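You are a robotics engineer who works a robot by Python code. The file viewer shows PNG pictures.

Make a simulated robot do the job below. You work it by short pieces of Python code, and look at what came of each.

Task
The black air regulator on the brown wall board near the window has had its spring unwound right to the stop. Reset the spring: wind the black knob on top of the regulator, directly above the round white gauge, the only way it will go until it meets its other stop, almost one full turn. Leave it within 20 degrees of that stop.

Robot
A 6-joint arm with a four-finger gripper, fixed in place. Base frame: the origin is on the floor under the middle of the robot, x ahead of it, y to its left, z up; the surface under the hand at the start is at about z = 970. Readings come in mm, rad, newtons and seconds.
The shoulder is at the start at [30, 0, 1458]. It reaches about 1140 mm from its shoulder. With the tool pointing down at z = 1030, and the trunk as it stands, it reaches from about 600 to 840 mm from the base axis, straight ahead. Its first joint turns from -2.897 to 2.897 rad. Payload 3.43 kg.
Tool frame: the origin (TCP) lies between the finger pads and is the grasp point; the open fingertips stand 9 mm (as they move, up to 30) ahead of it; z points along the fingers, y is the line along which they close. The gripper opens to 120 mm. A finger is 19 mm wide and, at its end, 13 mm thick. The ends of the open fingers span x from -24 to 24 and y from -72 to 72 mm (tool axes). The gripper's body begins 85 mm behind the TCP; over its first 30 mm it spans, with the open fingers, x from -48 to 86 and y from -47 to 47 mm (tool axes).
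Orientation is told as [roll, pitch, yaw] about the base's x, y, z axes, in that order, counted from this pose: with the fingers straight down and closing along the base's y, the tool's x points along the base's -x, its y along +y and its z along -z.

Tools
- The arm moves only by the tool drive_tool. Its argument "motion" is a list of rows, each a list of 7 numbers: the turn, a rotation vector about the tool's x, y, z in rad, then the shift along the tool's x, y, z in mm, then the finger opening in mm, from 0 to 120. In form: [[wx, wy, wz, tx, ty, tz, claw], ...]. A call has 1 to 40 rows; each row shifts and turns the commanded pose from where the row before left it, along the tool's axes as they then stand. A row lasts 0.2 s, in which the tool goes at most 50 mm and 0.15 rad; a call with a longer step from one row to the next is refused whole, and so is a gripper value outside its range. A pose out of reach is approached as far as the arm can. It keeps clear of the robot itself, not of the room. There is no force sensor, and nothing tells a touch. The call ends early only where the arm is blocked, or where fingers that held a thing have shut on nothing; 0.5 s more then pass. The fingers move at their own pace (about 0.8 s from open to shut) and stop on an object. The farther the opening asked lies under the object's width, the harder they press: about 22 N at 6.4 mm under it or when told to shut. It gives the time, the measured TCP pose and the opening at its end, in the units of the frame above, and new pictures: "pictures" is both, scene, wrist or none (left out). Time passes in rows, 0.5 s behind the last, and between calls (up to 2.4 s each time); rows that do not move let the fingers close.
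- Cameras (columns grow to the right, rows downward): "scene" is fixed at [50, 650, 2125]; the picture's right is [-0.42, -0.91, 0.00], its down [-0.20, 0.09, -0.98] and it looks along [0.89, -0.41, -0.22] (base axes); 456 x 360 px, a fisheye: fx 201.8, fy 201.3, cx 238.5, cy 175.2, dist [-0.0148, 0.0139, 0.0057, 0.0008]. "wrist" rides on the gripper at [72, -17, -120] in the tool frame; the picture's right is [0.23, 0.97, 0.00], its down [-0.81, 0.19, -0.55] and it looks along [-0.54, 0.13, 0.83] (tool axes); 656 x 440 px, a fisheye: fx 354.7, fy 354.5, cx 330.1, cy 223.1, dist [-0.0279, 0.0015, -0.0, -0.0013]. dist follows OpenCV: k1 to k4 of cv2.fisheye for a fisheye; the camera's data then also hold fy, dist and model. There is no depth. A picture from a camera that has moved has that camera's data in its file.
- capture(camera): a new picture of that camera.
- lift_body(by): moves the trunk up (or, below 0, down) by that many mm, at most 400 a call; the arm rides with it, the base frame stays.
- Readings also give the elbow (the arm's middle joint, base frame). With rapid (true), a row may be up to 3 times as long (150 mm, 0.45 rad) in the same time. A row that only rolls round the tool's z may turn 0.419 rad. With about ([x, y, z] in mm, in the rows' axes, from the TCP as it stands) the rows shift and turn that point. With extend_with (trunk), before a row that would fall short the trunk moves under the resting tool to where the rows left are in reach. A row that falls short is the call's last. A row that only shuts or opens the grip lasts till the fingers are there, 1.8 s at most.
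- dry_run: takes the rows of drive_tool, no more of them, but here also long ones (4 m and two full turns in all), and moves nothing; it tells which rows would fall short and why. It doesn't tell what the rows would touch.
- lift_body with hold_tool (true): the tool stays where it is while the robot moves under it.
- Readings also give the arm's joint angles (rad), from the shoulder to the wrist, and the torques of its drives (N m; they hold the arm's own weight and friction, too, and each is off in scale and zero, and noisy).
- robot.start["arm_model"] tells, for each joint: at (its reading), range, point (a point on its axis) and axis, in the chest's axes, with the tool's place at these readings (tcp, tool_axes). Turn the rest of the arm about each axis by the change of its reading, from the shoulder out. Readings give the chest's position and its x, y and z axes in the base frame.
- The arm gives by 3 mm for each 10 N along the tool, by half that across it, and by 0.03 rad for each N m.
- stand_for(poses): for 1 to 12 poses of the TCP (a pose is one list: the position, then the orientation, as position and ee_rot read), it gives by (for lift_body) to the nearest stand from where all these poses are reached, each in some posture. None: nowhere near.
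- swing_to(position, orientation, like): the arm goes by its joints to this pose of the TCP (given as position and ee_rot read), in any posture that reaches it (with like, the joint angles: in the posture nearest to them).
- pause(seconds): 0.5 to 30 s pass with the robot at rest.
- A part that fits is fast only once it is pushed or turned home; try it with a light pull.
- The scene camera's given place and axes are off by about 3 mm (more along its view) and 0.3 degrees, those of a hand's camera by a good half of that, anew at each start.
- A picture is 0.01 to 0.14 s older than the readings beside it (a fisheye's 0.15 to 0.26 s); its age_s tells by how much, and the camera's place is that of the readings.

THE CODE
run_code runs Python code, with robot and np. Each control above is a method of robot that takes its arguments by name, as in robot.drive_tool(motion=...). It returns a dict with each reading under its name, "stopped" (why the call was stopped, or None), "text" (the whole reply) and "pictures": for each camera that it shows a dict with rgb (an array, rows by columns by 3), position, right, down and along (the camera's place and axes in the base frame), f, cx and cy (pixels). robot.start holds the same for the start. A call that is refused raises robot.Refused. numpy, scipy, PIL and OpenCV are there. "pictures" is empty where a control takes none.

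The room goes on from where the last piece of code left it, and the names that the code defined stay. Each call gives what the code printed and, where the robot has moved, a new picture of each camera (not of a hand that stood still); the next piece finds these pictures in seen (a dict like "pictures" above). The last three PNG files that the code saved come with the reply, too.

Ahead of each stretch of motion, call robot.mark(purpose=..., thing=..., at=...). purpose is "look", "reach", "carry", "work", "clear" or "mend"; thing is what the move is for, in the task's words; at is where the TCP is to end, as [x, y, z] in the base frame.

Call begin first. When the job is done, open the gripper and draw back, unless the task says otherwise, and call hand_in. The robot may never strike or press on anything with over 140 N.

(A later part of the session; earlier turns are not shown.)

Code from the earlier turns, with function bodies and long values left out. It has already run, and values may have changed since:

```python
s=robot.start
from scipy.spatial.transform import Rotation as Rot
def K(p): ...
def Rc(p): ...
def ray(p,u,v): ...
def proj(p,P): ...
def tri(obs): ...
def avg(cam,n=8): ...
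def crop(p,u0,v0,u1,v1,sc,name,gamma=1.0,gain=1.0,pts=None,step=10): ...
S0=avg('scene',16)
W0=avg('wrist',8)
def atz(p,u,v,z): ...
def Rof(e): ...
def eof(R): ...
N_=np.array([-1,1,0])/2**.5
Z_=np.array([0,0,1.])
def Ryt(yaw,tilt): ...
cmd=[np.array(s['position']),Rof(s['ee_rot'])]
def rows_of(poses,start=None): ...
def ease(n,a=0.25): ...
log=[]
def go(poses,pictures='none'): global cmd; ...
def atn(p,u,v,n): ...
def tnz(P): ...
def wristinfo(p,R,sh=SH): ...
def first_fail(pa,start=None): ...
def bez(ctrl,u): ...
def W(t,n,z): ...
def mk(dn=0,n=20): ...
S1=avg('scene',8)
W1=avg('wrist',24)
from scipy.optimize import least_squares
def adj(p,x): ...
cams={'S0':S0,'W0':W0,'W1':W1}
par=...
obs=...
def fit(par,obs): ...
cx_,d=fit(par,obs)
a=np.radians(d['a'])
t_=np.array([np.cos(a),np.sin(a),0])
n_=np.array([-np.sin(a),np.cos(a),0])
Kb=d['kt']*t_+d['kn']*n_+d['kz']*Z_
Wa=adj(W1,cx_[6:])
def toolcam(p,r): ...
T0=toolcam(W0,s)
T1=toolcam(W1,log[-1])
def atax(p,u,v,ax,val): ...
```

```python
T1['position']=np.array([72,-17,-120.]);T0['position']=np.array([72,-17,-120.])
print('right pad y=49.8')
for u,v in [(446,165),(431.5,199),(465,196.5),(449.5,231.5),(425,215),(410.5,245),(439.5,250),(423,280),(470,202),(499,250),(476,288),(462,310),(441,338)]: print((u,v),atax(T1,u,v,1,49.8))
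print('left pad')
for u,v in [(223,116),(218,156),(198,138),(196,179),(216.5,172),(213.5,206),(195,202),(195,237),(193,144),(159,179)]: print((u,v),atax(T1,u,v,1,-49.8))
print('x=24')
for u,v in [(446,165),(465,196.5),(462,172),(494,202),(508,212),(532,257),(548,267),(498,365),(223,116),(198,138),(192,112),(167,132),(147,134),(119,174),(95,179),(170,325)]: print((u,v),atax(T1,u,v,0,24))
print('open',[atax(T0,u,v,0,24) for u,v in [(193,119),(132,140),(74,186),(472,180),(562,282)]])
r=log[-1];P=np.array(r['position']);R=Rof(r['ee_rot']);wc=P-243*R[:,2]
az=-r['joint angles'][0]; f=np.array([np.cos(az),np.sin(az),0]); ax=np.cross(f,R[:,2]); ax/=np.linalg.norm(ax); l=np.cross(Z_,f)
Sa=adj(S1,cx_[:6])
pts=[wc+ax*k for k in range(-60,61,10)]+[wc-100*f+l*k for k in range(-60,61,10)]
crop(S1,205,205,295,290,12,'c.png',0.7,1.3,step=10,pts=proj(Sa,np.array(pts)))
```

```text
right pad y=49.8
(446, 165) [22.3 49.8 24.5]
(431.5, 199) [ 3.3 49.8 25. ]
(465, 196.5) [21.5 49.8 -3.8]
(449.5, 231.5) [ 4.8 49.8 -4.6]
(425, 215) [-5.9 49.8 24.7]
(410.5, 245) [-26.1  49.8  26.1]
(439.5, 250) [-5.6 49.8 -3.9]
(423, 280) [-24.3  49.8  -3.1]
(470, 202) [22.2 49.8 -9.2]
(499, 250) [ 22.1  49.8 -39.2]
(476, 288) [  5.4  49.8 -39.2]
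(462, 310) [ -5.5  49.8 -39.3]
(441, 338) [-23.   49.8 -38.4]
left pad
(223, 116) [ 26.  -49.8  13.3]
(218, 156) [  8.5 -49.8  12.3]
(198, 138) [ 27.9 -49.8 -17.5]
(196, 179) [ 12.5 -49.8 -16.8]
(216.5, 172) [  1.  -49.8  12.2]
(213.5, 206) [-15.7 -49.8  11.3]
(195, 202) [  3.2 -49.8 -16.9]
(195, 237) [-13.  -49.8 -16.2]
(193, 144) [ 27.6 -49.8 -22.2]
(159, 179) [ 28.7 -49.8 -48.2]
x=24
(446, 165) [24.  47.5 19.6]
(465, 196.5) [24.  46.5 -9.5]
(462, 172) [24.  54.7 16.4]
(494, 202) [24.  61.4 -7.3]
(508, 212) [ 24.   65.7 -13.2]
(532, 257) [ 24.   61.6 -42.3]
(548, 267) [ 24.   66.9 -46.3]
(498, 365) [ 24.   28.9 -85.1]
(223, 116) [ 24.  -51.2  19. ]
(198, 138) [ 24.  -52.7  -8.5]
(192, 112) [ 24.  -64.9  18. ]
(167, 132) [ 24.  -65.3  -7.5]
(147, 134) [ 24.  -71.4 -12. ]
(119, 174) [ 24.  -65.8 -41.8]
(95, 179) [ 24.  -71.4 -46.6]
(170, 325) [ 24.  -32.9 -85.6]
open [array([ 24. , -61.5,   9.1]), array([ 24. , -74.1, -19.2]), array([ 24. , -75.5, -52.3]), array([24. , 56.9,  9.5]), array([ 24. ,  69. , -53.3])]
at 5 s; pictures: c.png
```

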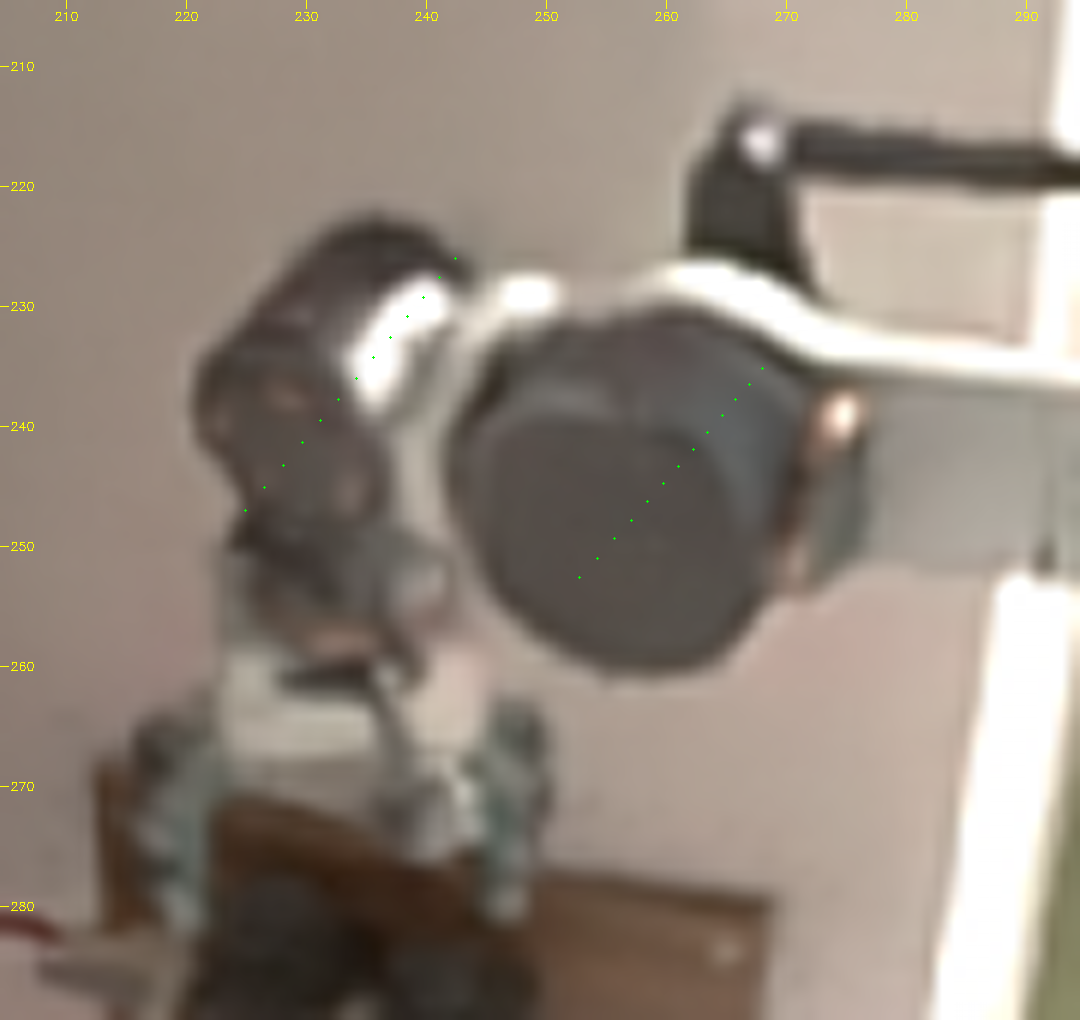

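```python
Kb=W(789.5,-248,1442)
def gp(phi,th,up=0,w=46,dn=0,cxo=-14.5,depth=15):
    R=Ryt(phi-45,th); c=Kb+Z_*(up-depth/2)+N_*dn
    return (c-R@np.array([cxo,0,30-depth/2]),R,w)
def lerp(a,b,u):
    return (a[0]*(1-u)+b[0]*u, a[1]@Rot.from_rotvec(u*Rot.from_matrix(a[1].T@b[1]).as_rotvec()).as_matrix(), a[2]*(1-u)+b[2]*u)
for th in (0,4,6,8,10,12,15,20):
    phis=list(range(65,-90,-5))
    pa=[gp(65,th,40,dn=12)]+[gp(p,th) for p in phis]
    i,t=first_fail(pa); print(th,None if i is None else phis[i-1],t,None if i is None else wristinfo(*pa[i][:2]))
print(robot.dry_run(motion=rows_of(pa))['text'])
```

```text
0 None every row is in reach None
4 None every row is in reach None
6 None every row is in reach None
8 None every row is in reach None
10 None every row is in reach None
12 None every row is in reach None
15 -80 the arm is stretched {'az': np.float64(31.0), 'r': 876, 'z': 1687, 'D': 905, 'up': np.float64(14.7), 'w_tn': array([ 871., -234.])}
20 -60 the arm is stretched {'az': np.float64(33.6), 'r': 876, 'z': 1679, 'D': 904, 'up': np.float64(14.1), 'w_tn': array([ 880., -196.])}
would fall short: row 27, 28, 29, 30, 31, 32 (row 27: the arm is stretched; short by 3.0 mm and 0.052 rad; no clear posture reaches the last pose from here; it does with the tool turned by [0.401, -0.332, 0.0] rad about the base axes; with extend_with the robot looks for a place from which the rows are in reach)
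at 5 s; pictures: scene, wrist
```

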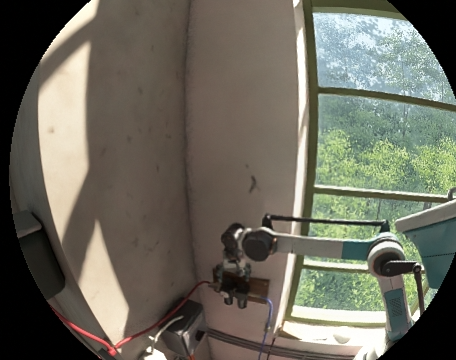

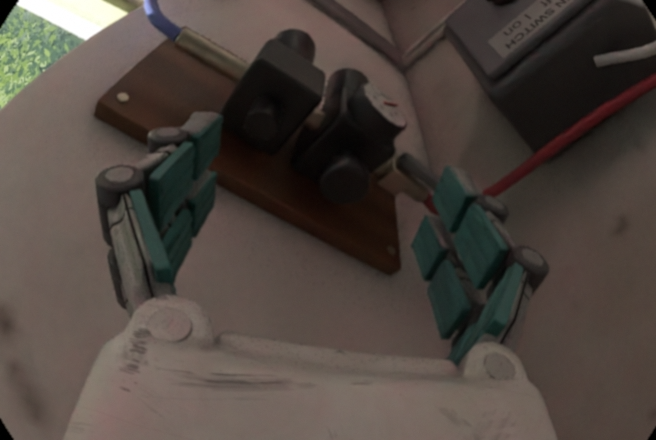

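```python
a0=(cmd[0],cmd[1],100.);b0=gp(60,11,38,56,12)
pa=[lerp(a0,b0,u) for u in ease(8,0.3)]
print(first_fail(pa),tnz(b0[0]))
robot.mark(purpose='reach',thing='black knob on top of the regulator',at=[float(x) for x in b0[0]])
r2=go(pa)
W2=avg('wrist',20); S2=avg('scene',8)
crop(W2,0,0,656,440,2,'a.png',0.7,1.3,step=40)
crop(S2,185,200,305,320,9,'c.png',0.7,1.3,step=10)
```

```text
(None, 'every row is in reach') [ 773.5 -226.7 1491.8]
t: 7.2
position: [706.9, 387.1, 1493.5]
ee_rot: [-0.003, -0.195, 0.26]
width: 54.8
joint angles: [-0.536, 0.634, 0.0, 1.723, -0.056, 1.382, 0.279]
joint torques: [0.2, -33.63, -0.04, -16.38, -0.26, -0.48, -0.11]
elbow: [242.9, 126.2, 1792.5]
joints allow a turn about the tool's z of: [2.618, -3.142]
trunk travel left (down, up): [-445.0, 95.0]
chest position: [4.5, 3.0, 1456.5]
chest axes: [[1.0, 0.0, -0.0034], [0.0, 1.0, -0.0023], [0.0034, 0.0023, 1.0]]
err [-0.3  0.5  1.7] [-0.12 -0.21 -0.14]
at 7 s; pictures: scene, wrist, a.png, c.png
```

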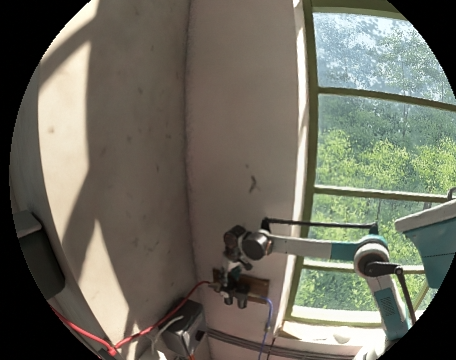

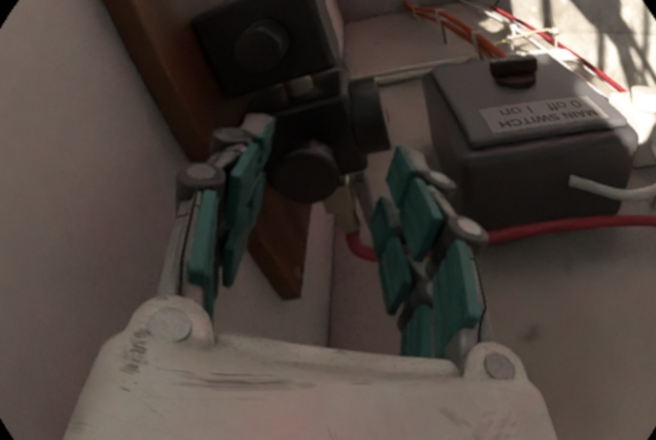

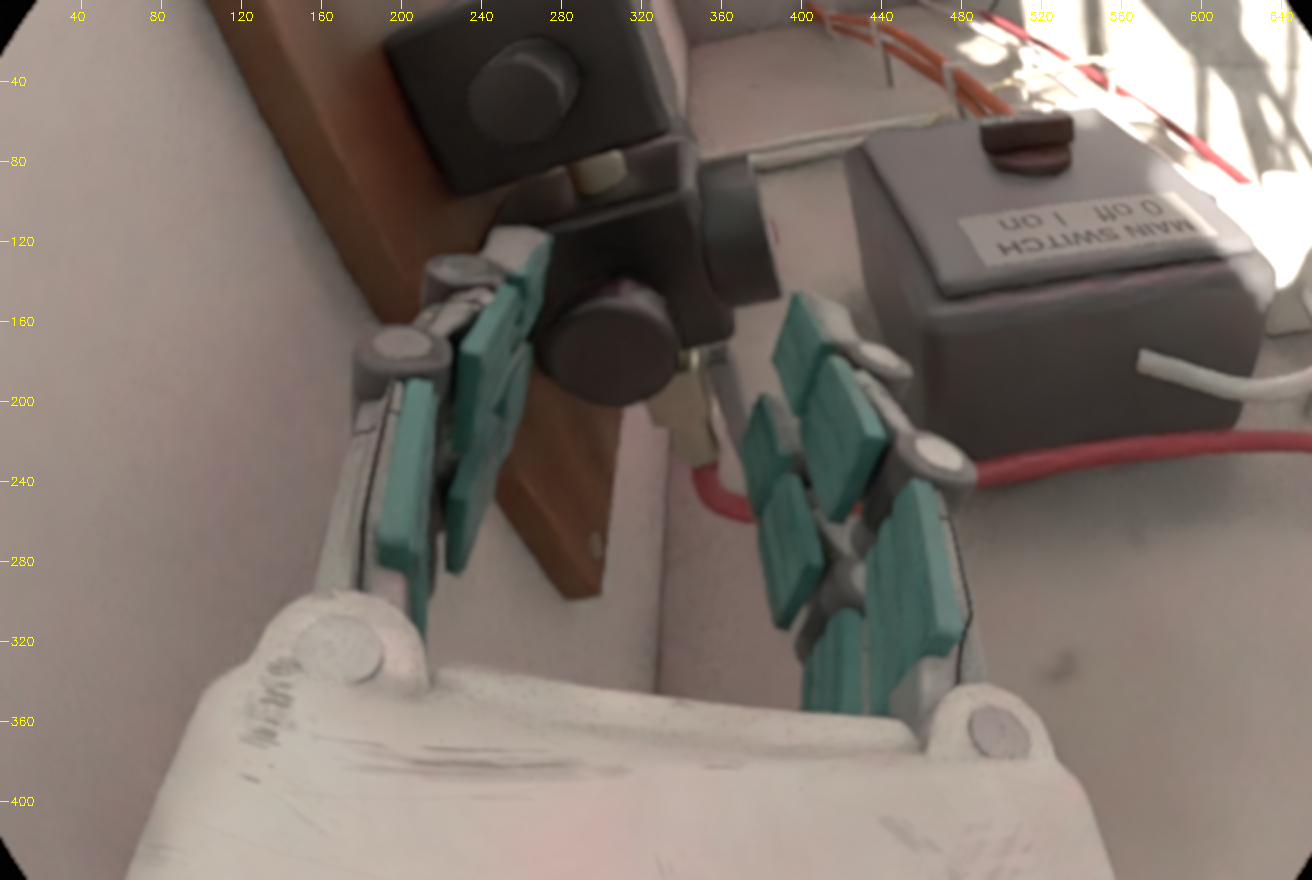

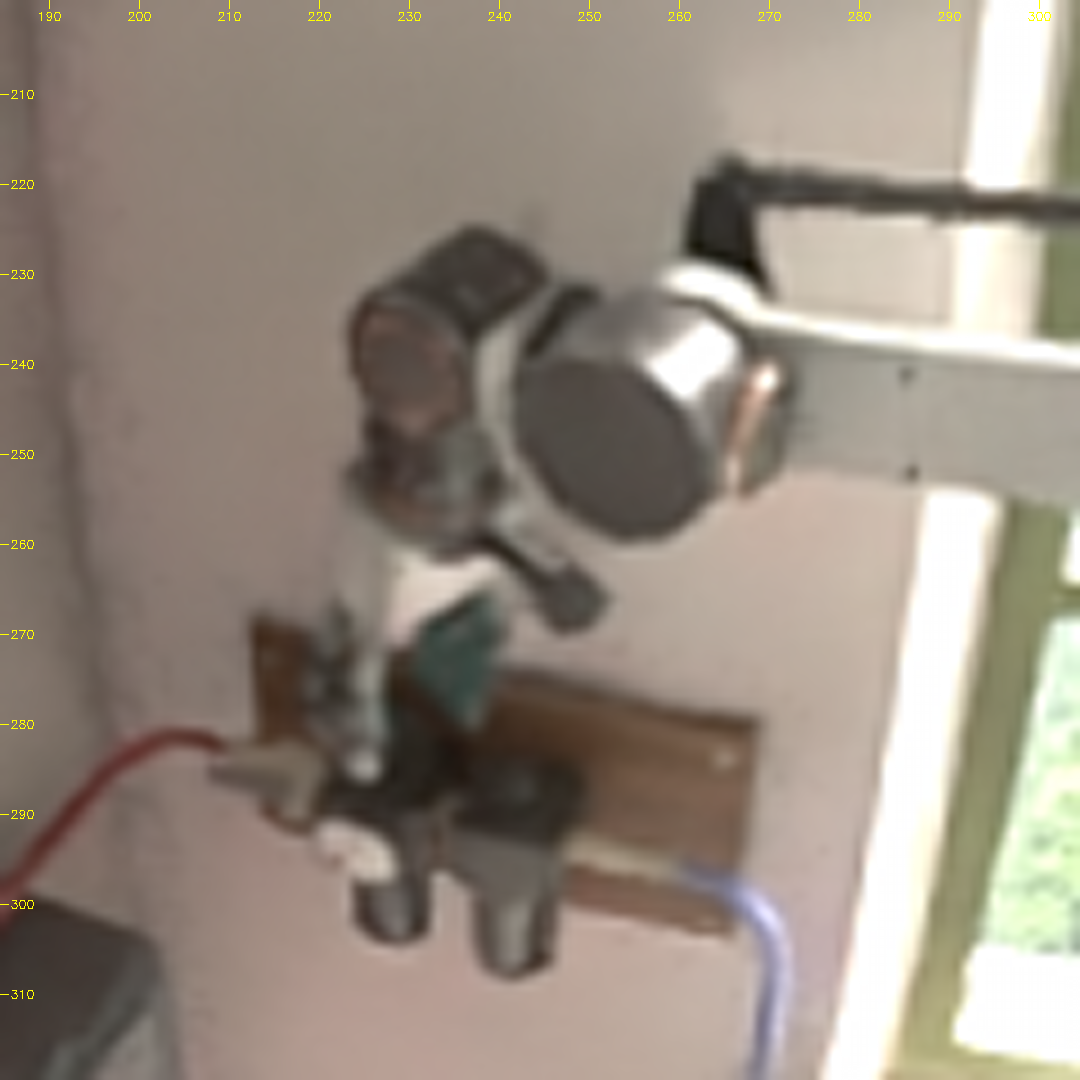

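```python
crop(W2,240,70,400,230,7,'a.png',0.7,3,step=10)
crop(W2,100,0,350,170,5,'b.png',0.7,2.5,step=10)
crop(W2,210,100,450,320,5,'c.png',0.7,1.8,step=10)
print({k:v for k,v in W2.items() if k!='rgb'})
```

```text
{'position': array([ 621.1,  346. , 1598. ]), 'right': array([-0.4693,  0.8817, -0.0474]), 'down': array([0.6164, 0.3655, 0.6975]), 'along': array([ 0.6323,  0.2982, -0.7151]), 'f': 354.7, 'cx': 330.1, 'cy': 223.1, 'fy': 354.5, 'dist': array([-0.0279,  0.0015, -0.    , -0.0013]), 'model': 'fisheye', 'age_s': 0.219}
at 7 s; pictures: a.png, b.png, c.png
```

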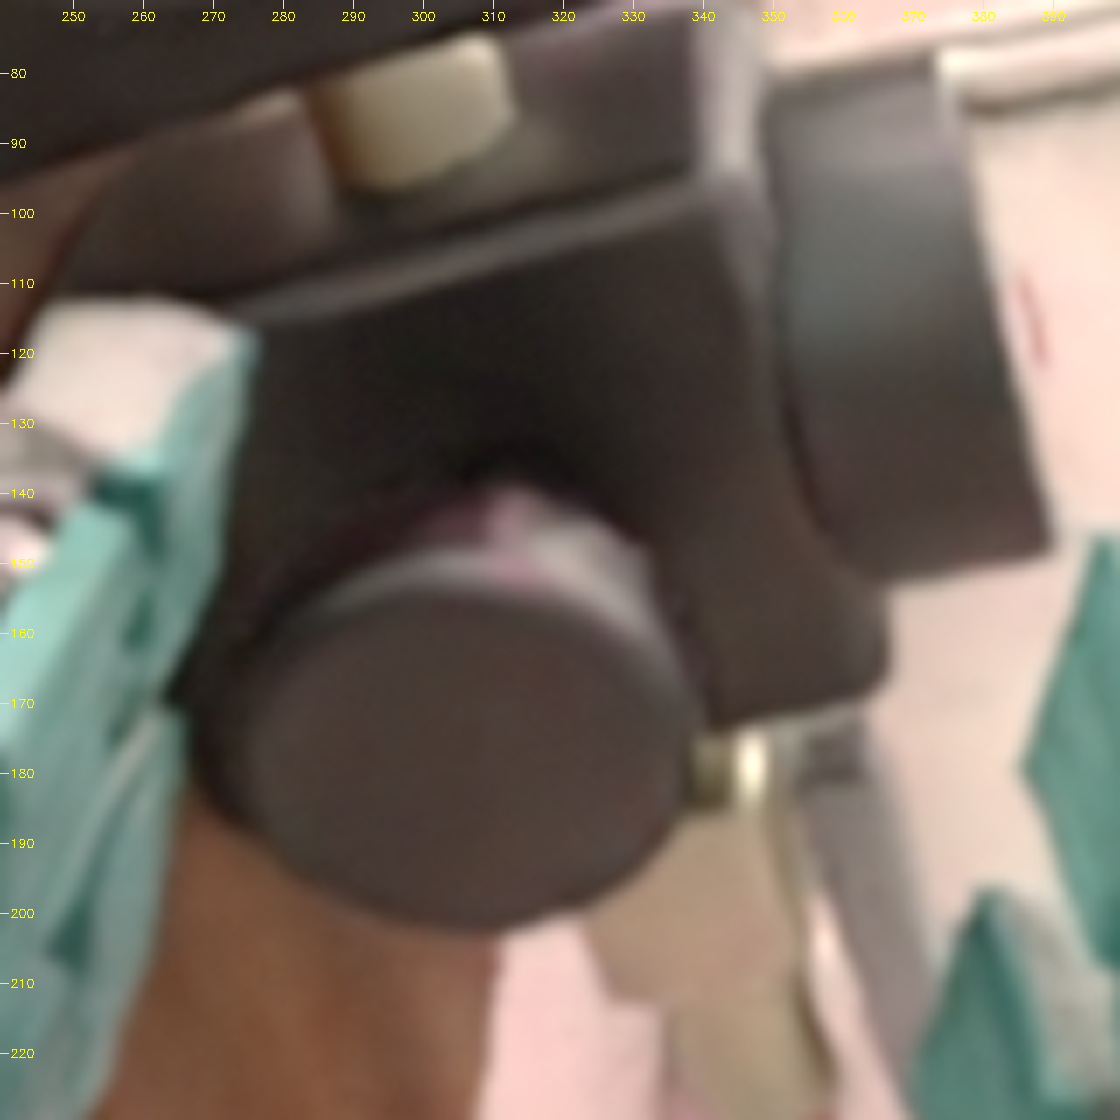

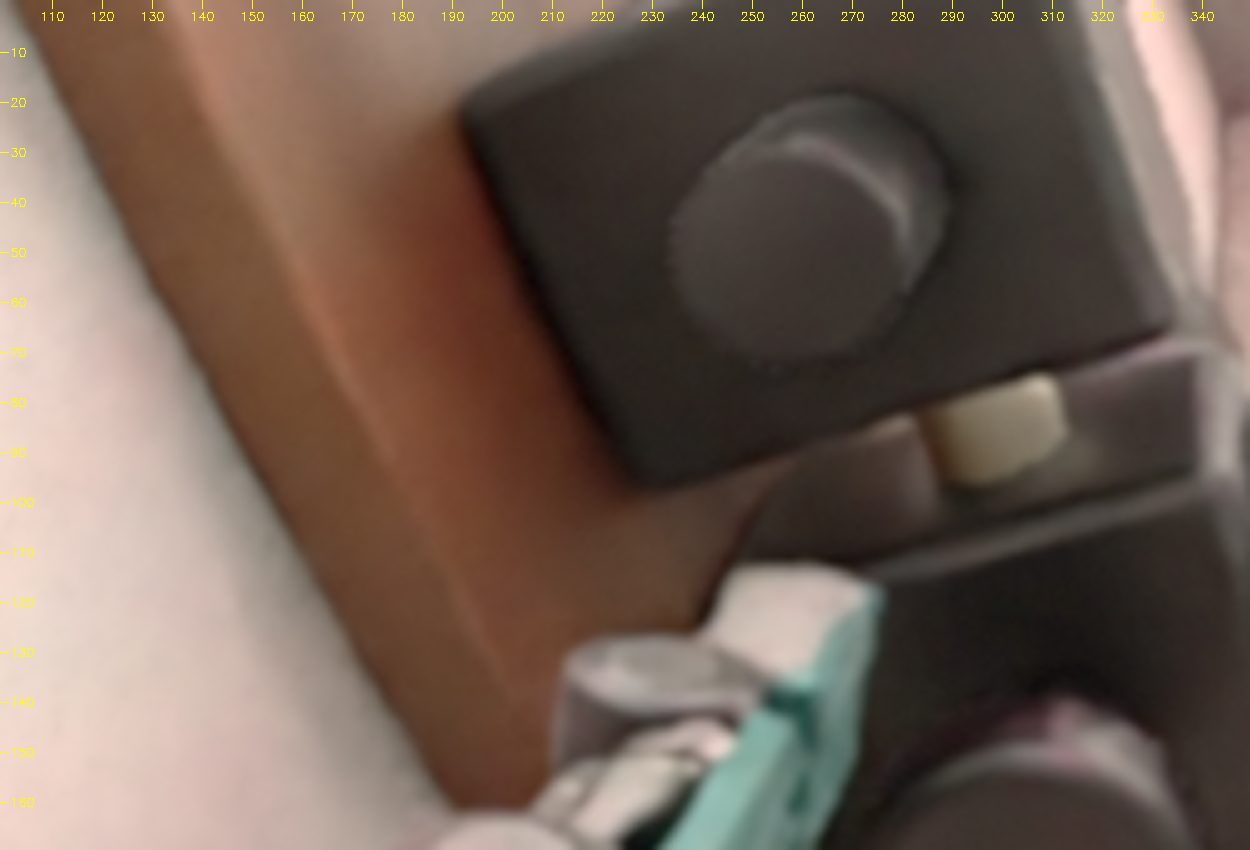

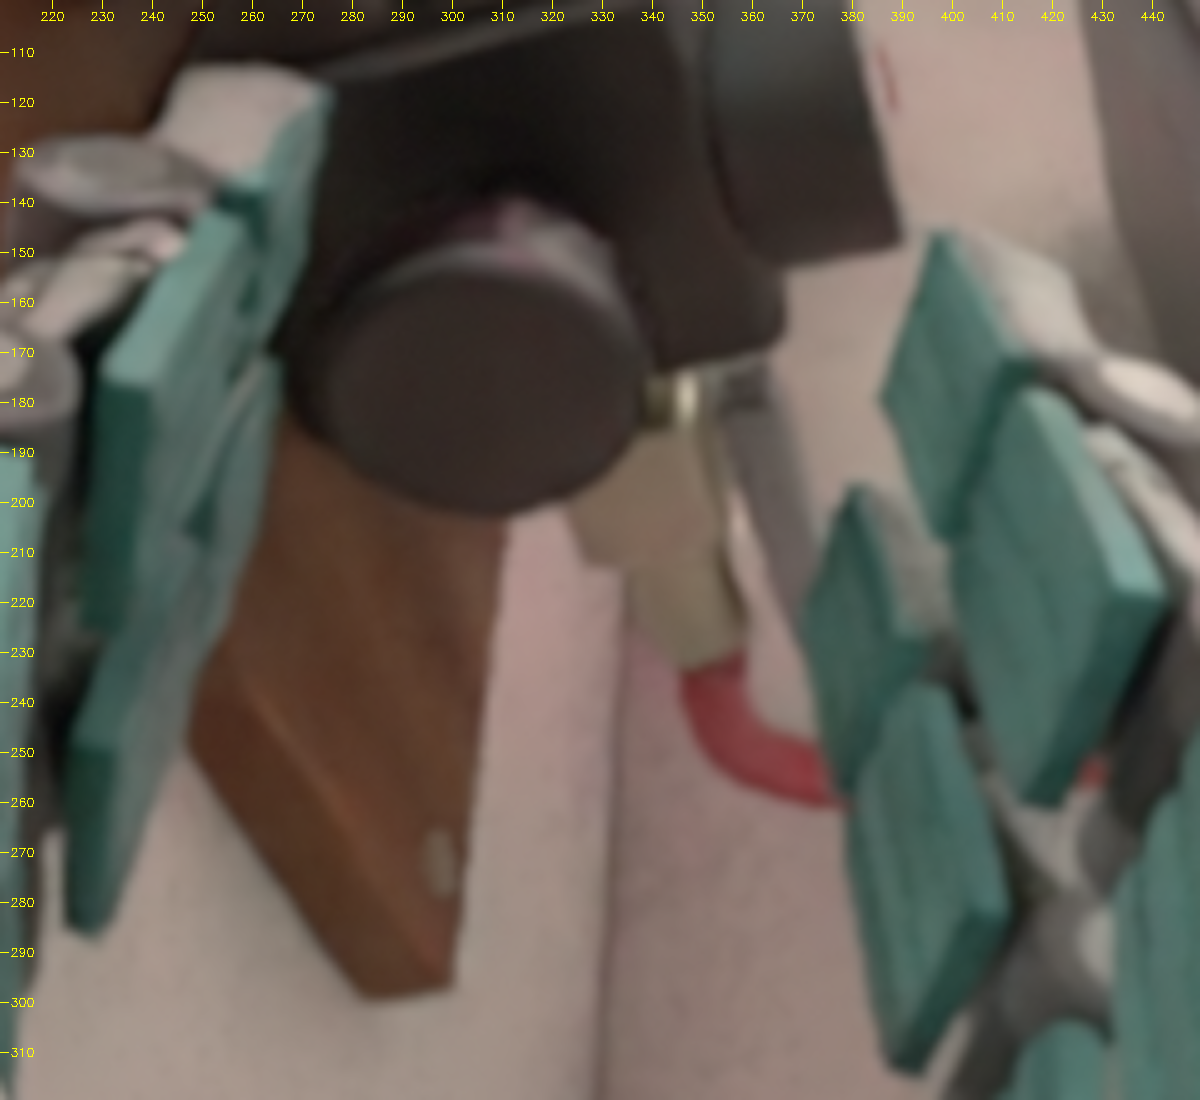

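```python
cams['W2']=W2
par=dict(d); par.pop('gt')
par.update(f1=700,f2=750,f3=830,f4=700,f5=750,f6=830,ut=716,uz=1430,bz=1410,b1t=761,b1n=-217,b2t=744,b2n=-282,b3t=690,f7=740,f8=800)
obs2=[o for o in obs if not(o[0][2]=='zsill' and o[1]=='S0')]+[(('tsL','nb','zs'),'W2',297,272),(('tL','nw','zt'),'W2',282.5,300),(('tL','nb','zt'),'W2',300,297.5),
(('f1','nw','zt'),'W2',108,14),(('f2','nw','zt'),'W2',186,156),(('f3','nw','zt'),'W2',250,253),(('f4','nb','zt'),'W2',148,36),(('f5','nb','zt'),'W2',196,128),(('f6','nb','zt'),'W2',262,244),
(('kt','kn','kz'),'W2',305.5,177.3),(('ut','kn','uz'),'W2',257,50),(('ut','kn','uz'),'W1',260,125.5),(('ct','cn','cz'),'W2',569.5,180.3),
(('b1t','b1n','bz'),'W2',344,96),(('b1t','b1n','bz'),'W1',343,112),(('b2t','b2n','bz'),'W2',227,99),(('b2t','b2n','bz'),'W1',272,155.5),(('b2t','b1n','bz'),'W2',332,65),(('b2t','b1n','bz'),'W1',321,98)]
# finger corners in the tool frame: (x, y, zname)
par.update(z0=9,z1=19,z2=29,z1b=-9,z2b=1,xo=23.3)
fobs=[(1,59.75,'z0',472,180),(1,-59.75,'z0',193,119),(1,49.8,'z1',446,165),(1,-49.8,'z1',223,116),(-1,49.8,'z1',410.5,245),(-1,-49.8,'z1',213.5,206),(1,49.8,'z1b',465,196.5),(1,-49.8,'z1b',198,138),(-1,49.8,'z1b',423,280),(-1,-49.8,'z1b',195,237),
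(1,27.4,'z2',395.5,145.5),(1,-27.4,'z2',276,118),(-1,27.4,'z2',370,224),(1,27.4,'z2b',410.5,171),(1,-27.4,'z2b',262.5,138)]
TN=dict(T1); TN['position']=np.array([72,-17,-120.])
def fit2(par,obs):
    ks=list(par); wk=[k for k in cams if k[0]=='W']; m=12+6*len(wk)
    def cs_(x): return {k:(adj(v,x[:6]) if k[0]=='S' else adj(v,x[6:12]+x[12+6*wk.index(k):18+6*wk.index(k)])) for k,v in cams.items()}
    def res(x):
        d=dict(zip(ks,x[m:])); a=np.radians(d['a']); t=np.array([np.cos(a),np.sin(a),0]); n=np.array([-np.sin(a),np.cos(a),0])
        cs=cs_(x); tc=adj(TN,x[6:12])
        o=[(proj(cs[c],d[k[0]]*t+d[k[1]]*n+d[k[2]]*Z_)[0]-[u,v])/(0.5 if c[0]=='S' else 0.8) for k,c,u,v in obs]
        o+=[(proj(tc,[sx*d['xo'],y,d[z]])[0]-[u,v])/1.5 for sx,y,z,u,v in fobs]
        return np.r_[np.ravel(o),x[:3]/.3,x[3:6]/3,x[6:9]/.18,x[9:12]/1.8,x[12:m]/np.tile([.1,.1,.1,.7,.7,.7],len(wk)),(d['z0']-9)/.7,(d['xo']-23.3)/.7,(d['a']-45)/.1]
    so=least_squares(res,np.r_[np.zeros(m),[par[k] for k in ks]],loss='soft_l1')
    sd=np.sqrt(np.diag(np.linalg.pinv(so.jac.T@so.jac)))
    print('cam',so.x[:m].round(2).reshape(-1,6)); print({k:(round(float(v),1),round(float(e),1)) for k,v,e in zip(ks,so.x[m:],sd[m:])}); print(so.fun.round(1))
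    return so.x[:m],dict(zip(ks,so.x[m:])),cs_(so.x)
cx_,d2,cs=fit2(par,obs2)
a=np.radians(d2['a']); t_=np.array([np.cos(a),np.sin(a),0]); n_=np.array([-np.sin(a),np.cos(a),0])
Kb2=d2['kt']*t_+d2['kn']*n_+d2['kz']*Z_; print(Kb2,tnz(Kb2))
th_=np.radians(np.arange(0,360,6))
def circ(c,r): return c+r*np.c_[np.cos(th_),np.sin(th_),0*th_]
pts=np.vstack([circ(Kb2-Z_*1,18.5),circ(Kb2-Z_*15,18.5),circ(Kb2*[1,1,0]+Z_*d2['bz'],18.5)])
crop(W2,255,105,355,215,10,'a.png',0.7,4,step=10,pts=proj(cs['W2'],pts))
crop(W1,300,120,390,215,11,'b.png',0.7,4,step=10,pts=proj(cs['W1'],pts))
```

```text
cam [[-0.32  0.33  0.    1.8   0.97 -1.13]
 [-0.03  0.06  0.07  1.77  2.16  0.17]
 [-0.    0.05  0.06  0.04  0.1  -0.06]
 [-0.01  0.04 -0.02  0.42  0.43  0.22]
 [ 0.02 -0.05  0.03 -0.09 -0.67 -0.22]]
{'a': (45.1, 0.1), 'nw': (-304.3, 1.8), 'nb': (-289.5, 1.7), 'zt': (1449.4, 1.9), 'tR': (602.7, 1.3), 'tL': (893.9, 2.2), 'zs': (1433.6, 2.0), 'tsR': (616.5, 1.3), 'tsL': (881.2, 2.2), 'tw': (536.1, 2.0), 'zsill': (956.2, 8.5), 'kt': (790.1, 1.6), 'kn': (-247.4, 1.7), 'kz': (1445.3, 2.3), 'gn': (-199.3, 1.9), 'gz': (1390.1, 3.4), 'ct': (922.4, 2.4), 'cn': (-22.9, 2.1), 'cz': (1343.7, 3.0), 'lt': (567.5, 3.1), 'ln': (-268.6, 2.5), 'lz': (1089.0, 5.5), 'zb': (1283.4, 3.4), 'e1': (1292.5, 3.6), 'e2': (1377.8, 2.7), 'e3': (1138.8, 5.0), 'e4': (1289.6, 3.8), 'ht': (626.0, 1.4), 'hz': (1386.5, 2.8), 'f1': (664.5, 1.2), 'f2': (754.4, 1.3), 'f3': (836.4, 2.0), 'f4': (686.1, 1.1), 'f5': (740.9, 1.2), 'f6': (829.7, 2.1), 'ut': (716.9, 1.1), 'uz': (1437.2, 2.5), 'bz': (1406.3, 2.9), 'b1t': (765.4, 1.4), 'b1n': (-219.7, 1.7), 'b2t': (745.2, 1.3), 'b2n': (-287.6, 2.2), 'b3t': (614.4, nan), 'f7': (730.5, nan), 'f8': (803.9, 0.0), 'z0': (9.1, 0.7), 'z1': (18.4, 1.4), 'z2': (28.3, 1.6), 'z1b': (-8.8, 1.3), 'z2b':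 (0.0, 1.7), 'xo': (22.4, 0.3)}
[ 0.4  0.5  0.1  0.2 -0.3 -0.8  0.5 -0.7  0.   2.   0.3  0.3 -0.2  1.
 -0.2 -0.3 -0.7  0.7 -0.1  0.2 -0.8  0.4 -0.4 -0.2  3.9 -0.6  0.4  0.8
 -0.4 -0.6  0.3 -0.1 -1.1  0.4  0.4 -1.1  0.1 -0.3  0.3 -0.1  0.  -0.1
 -0.3  0.2  0.   0.9  0.1  0.2 -0.1 -0.2  0.  -0.2  1.8 -0.6  0.3  0.
 -1.3  0.2 -0.3  0.2 -0.3  0.7  0.5 -0.2  0.1 -0.1 -1.   0.5 -0.1  0.1
  0.3 -0.2  3.2 -0.7  0.2  0.1 -0.2  0.2 -0.  -0.3 -0.  -0.6 -0.7 -0.3
  0.1  1.5 -0.6 -0.6 -0.  -0.7  1.7  0.2  0.5  0.3 -0.4 -0.1 -1.  -0.1
 -0.1  0.2 -1.3 -0.2  1.2 -0.6 -0.4 -0.3  0.3 -1.1  1.4 -0.   0.2  0.4
  0.5  1.4  0.2 -0.5  0.   0.  -1.1  0.5 -1.7  0.1  2.   1.3 -1.1  1.1
  0.   0.6  0.3 -0.4 -0.2  0.3  0.4  1.   1.2  0.1 -0.   0.5  0.6  0.1
  0.1 -0.1 -0.1  0.4 -0.2  0.6  0.6  0.3  0.2 -0.5  0.3 -0.1 -1.  -0.3
  0.1 -1.3  0.5]
[ 733.25364291  384.36183237 1445.2666402 ] [ 790.3 -246.7 1445.3]
at 7 s; pictures: a.png, b.png
```

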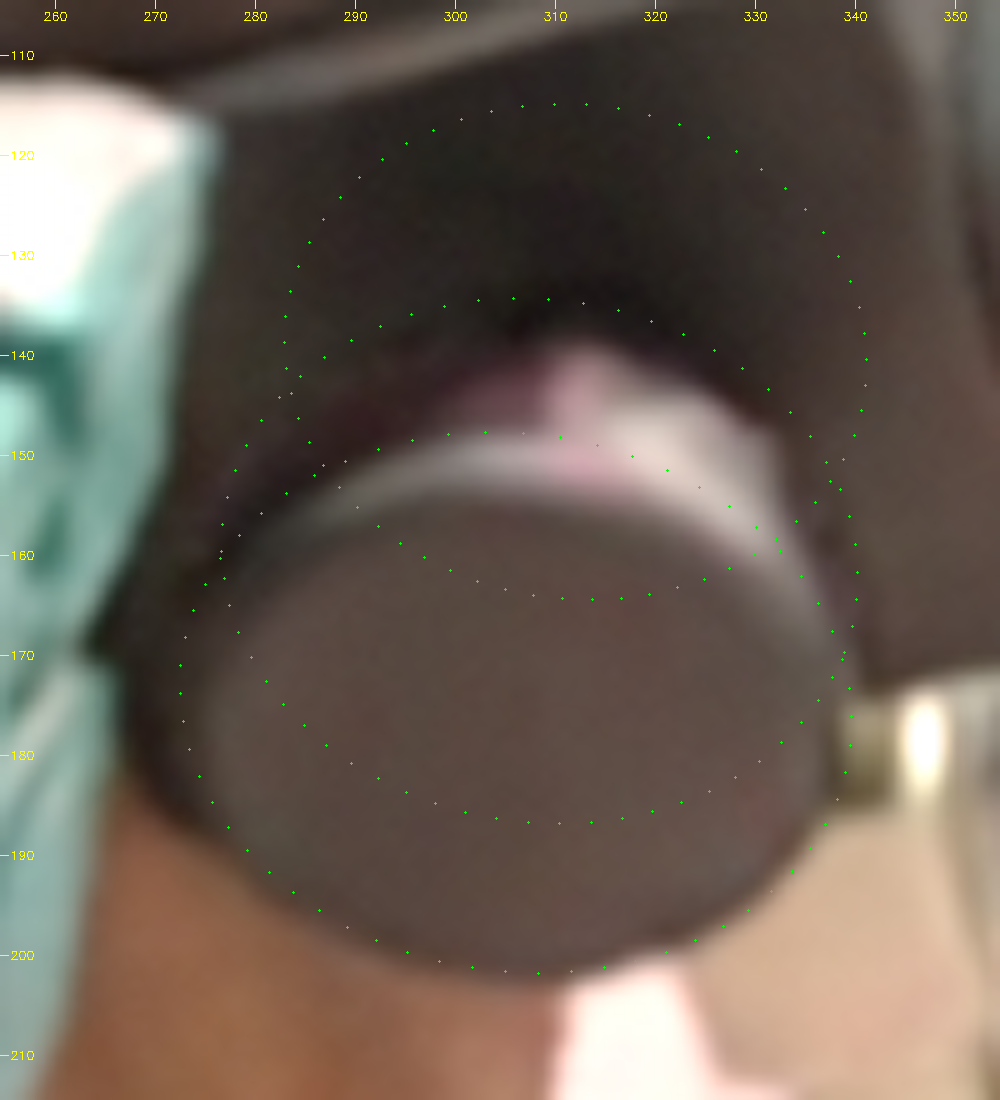

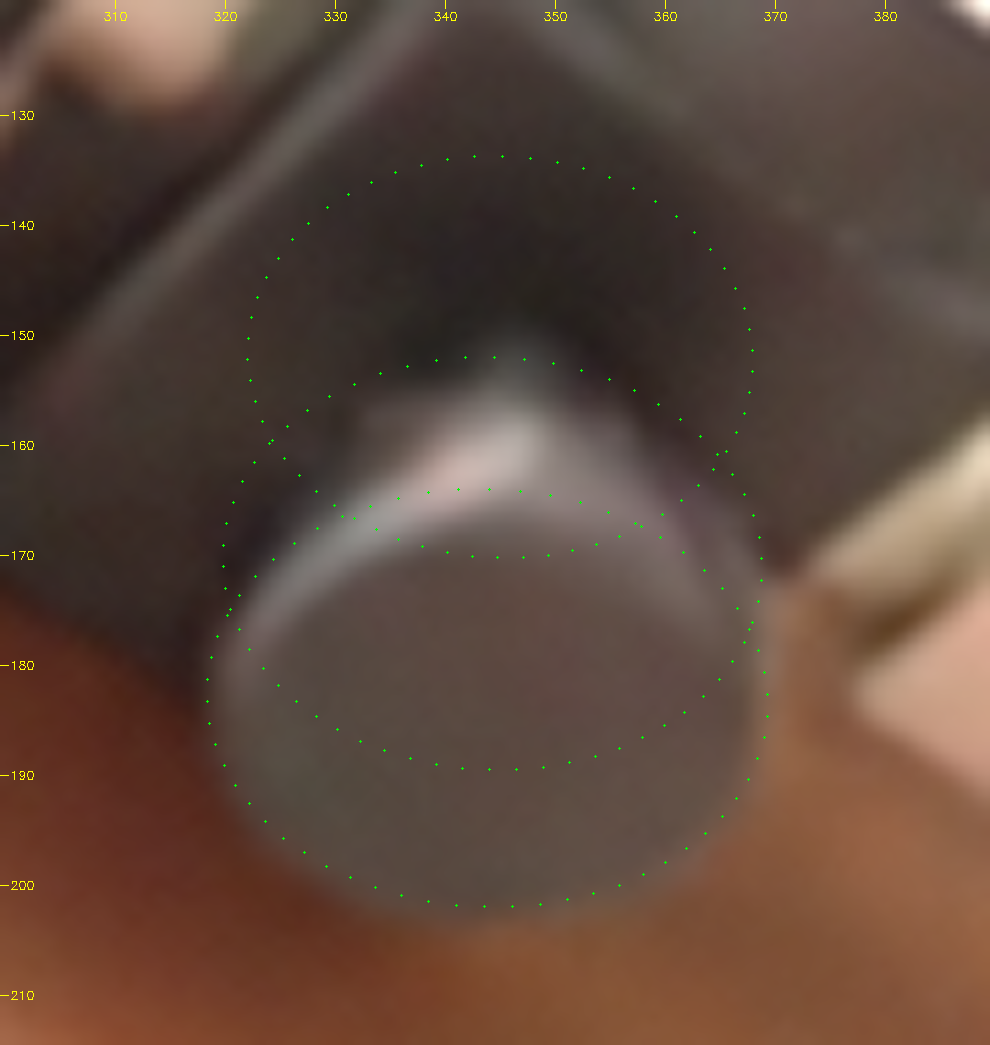

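```python
Kb=W(790.3,-247,1445.5)
a0=(cmd[0],cmd[1],56.);b0=gp(60,11,0,49,0,depth=18)
pa=[]
for u in ease(7,0.3):
    p,R,w=lerp(a0,b0,1-(1-u)**3); p[2]=a0[0][2]*(1-u)+b0[0][2]*u; pa.append((p,R,49.))
print(first_fail(pa),tnz(b0[0]))
robot.mark(purpose='reach',thing='black knob on top of the regulator',at=[float(x) for x in b0[0]])
r3=go(pa)
W3=avg('wrist',20); S3=avg('scene',8)
pts=np.vstack([circ(Kb-Z_*1,18.5),circ(Kb-Z_*15,18.5)])
crop(W3,200,90,450,300,5,'a.png',0.7,2.5,step=10,pts=proj(adj(W3,cx_[6:12]),pts))
crop(S3,185,200,305,320,9,'c.png',0.7,1.3,step=10)
```

```text
(None, 'every row is in reach') [ 774.5 -237.9 1454.3]
t: 8.8
position: [714.1, 379.9, 1456.6]
ee_rot: [-0.003, -0.193, 0.26]
width: 48.8
joint angles: [-0.522, 0.663, 0.0, 1.799, -0.052, 1.382, 0.265]
joint torques: [0.12, -32.97, 0.11, -16.05, -0.21, -0.26, -0.04]
elbow: [251.8, 128.4, 1783.4]
joints allow a turn about the tool's z of: [2.618, -3.142]
trunk travel left (down, up): [-445.0, 95.0]
chest position: [4.5, 3.0, 1456.5]
chest axes: [[1.0, 0.0, -0.0034], [0.0, 1.0, -0.0023], [0.0034, 0.0023, 1.0]]
err [-1.8  0.4  2.3] [-0.15 -0.1  -0.14]
at 9 s; pictures: scene, wrist, a.png, c.png
```

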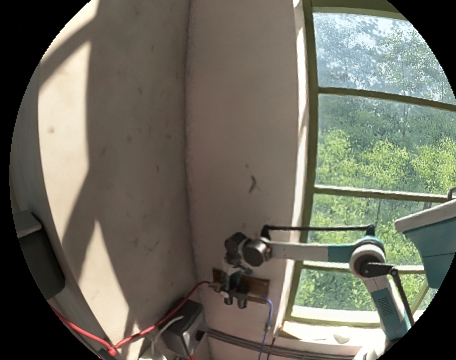

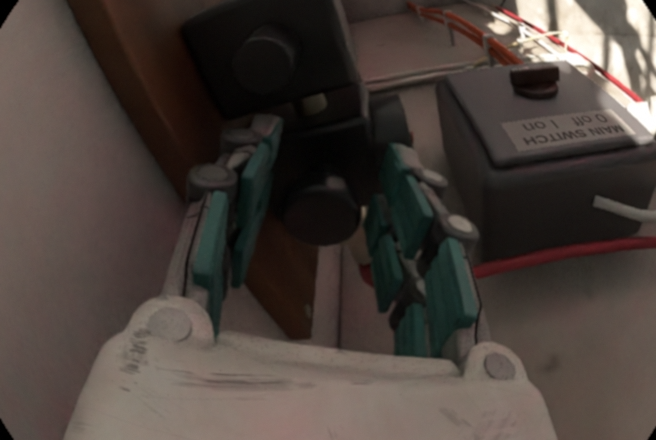

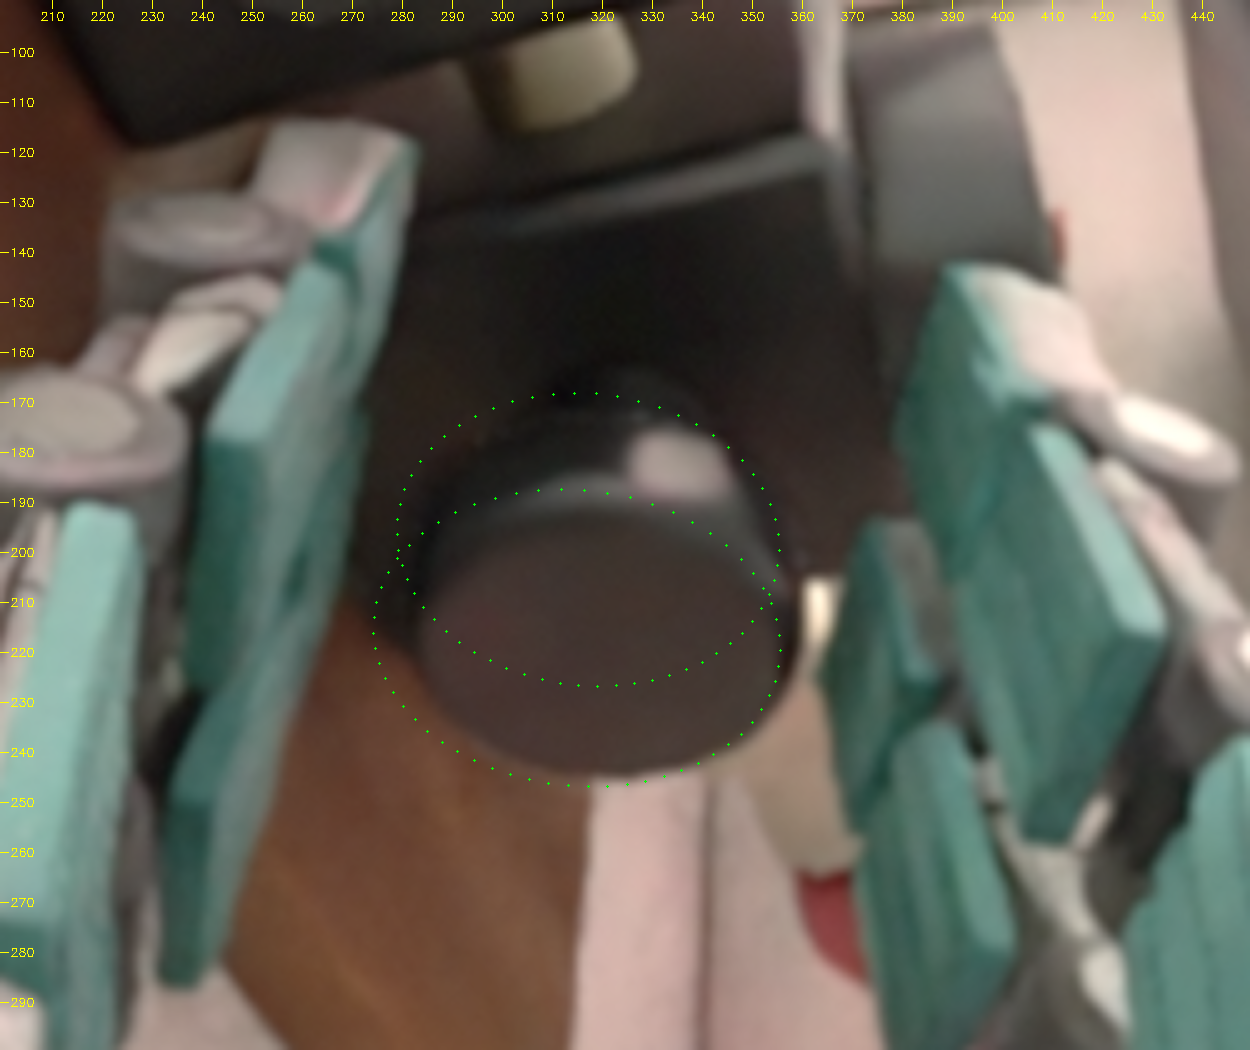

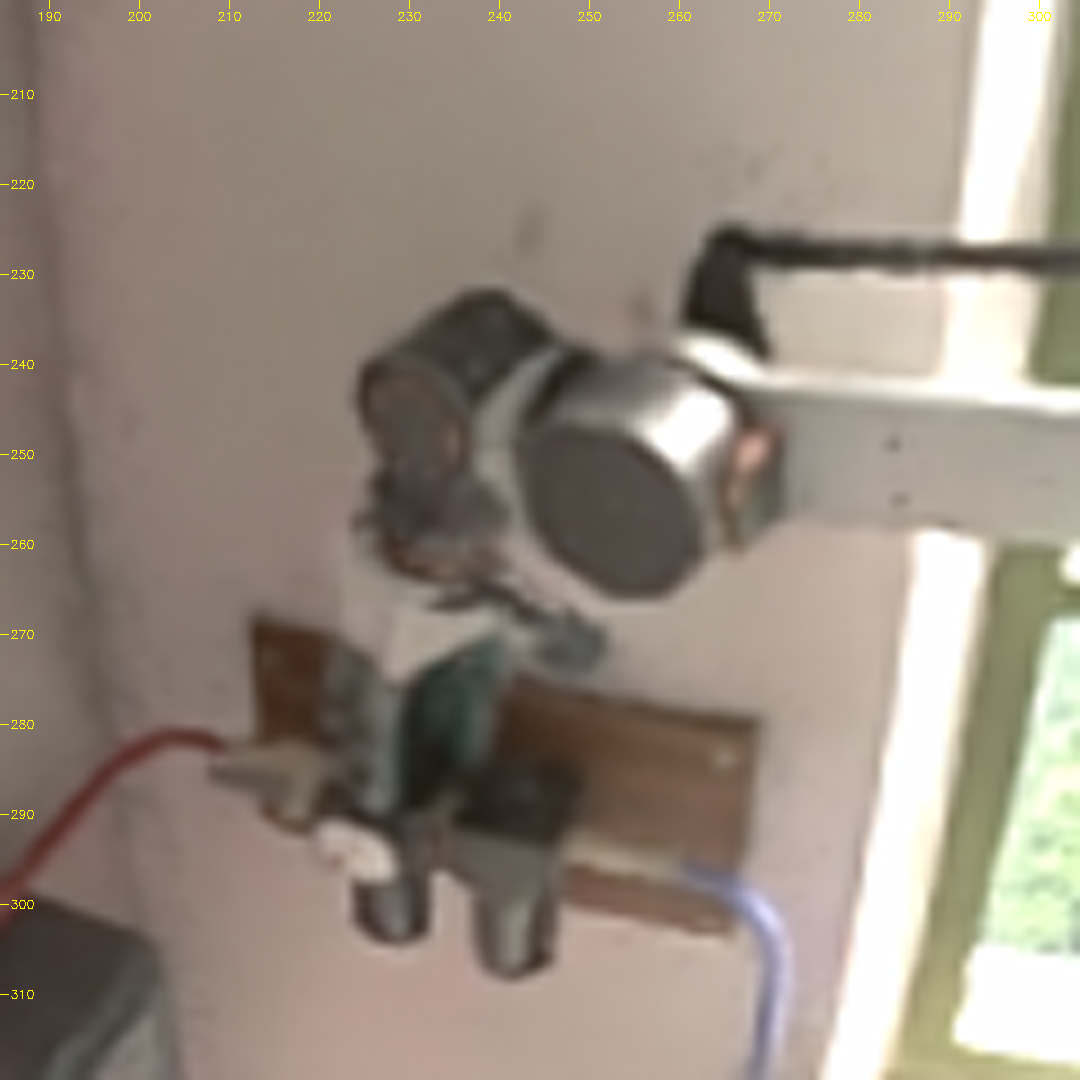

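```python
print({k:v for k,v in W3.items() if k!='rgb'})
for p,r in((W0,s),(W1,log[0]),(W2,r2),(W3,r3)): print(toolcam(p,r)['position'].round(1))
crop(W3,265,145,385,260,10,'a.png',0.8,5,step=10)
crop(W3,60,0,380,210,4,'b.png',0.7,3,step=10)
crop(W3,230,170,640,360,3,'c.png',0.7,2,step=20)
```

```text
{'position': array([ 629.4,  340.5, 1559. ]), 'right': array([-0.4695,  0.8817, -0.0463]), 'down': array([0.618 , 0.3655, 0.696 ]), 'along': array([ 0.6306,  0.2982, -0.7165]), 'f': 354.7, 'cx': 330.1, 'cy': 223.1, 'fy': 354.5, 'dist': array([-0.0279,  0.0015, -0.    , -0.0013]), 'model': 'fisheye', 'age_s': 0.212}
[  70.8  -16.7 -118.8]
[  70.9  -15.  -120.3]
[  71.5  -18.  -120.6]
[  70.6  -16.7 -118.1]
at 9 s; pictures: a.png, b.png, c.png
```

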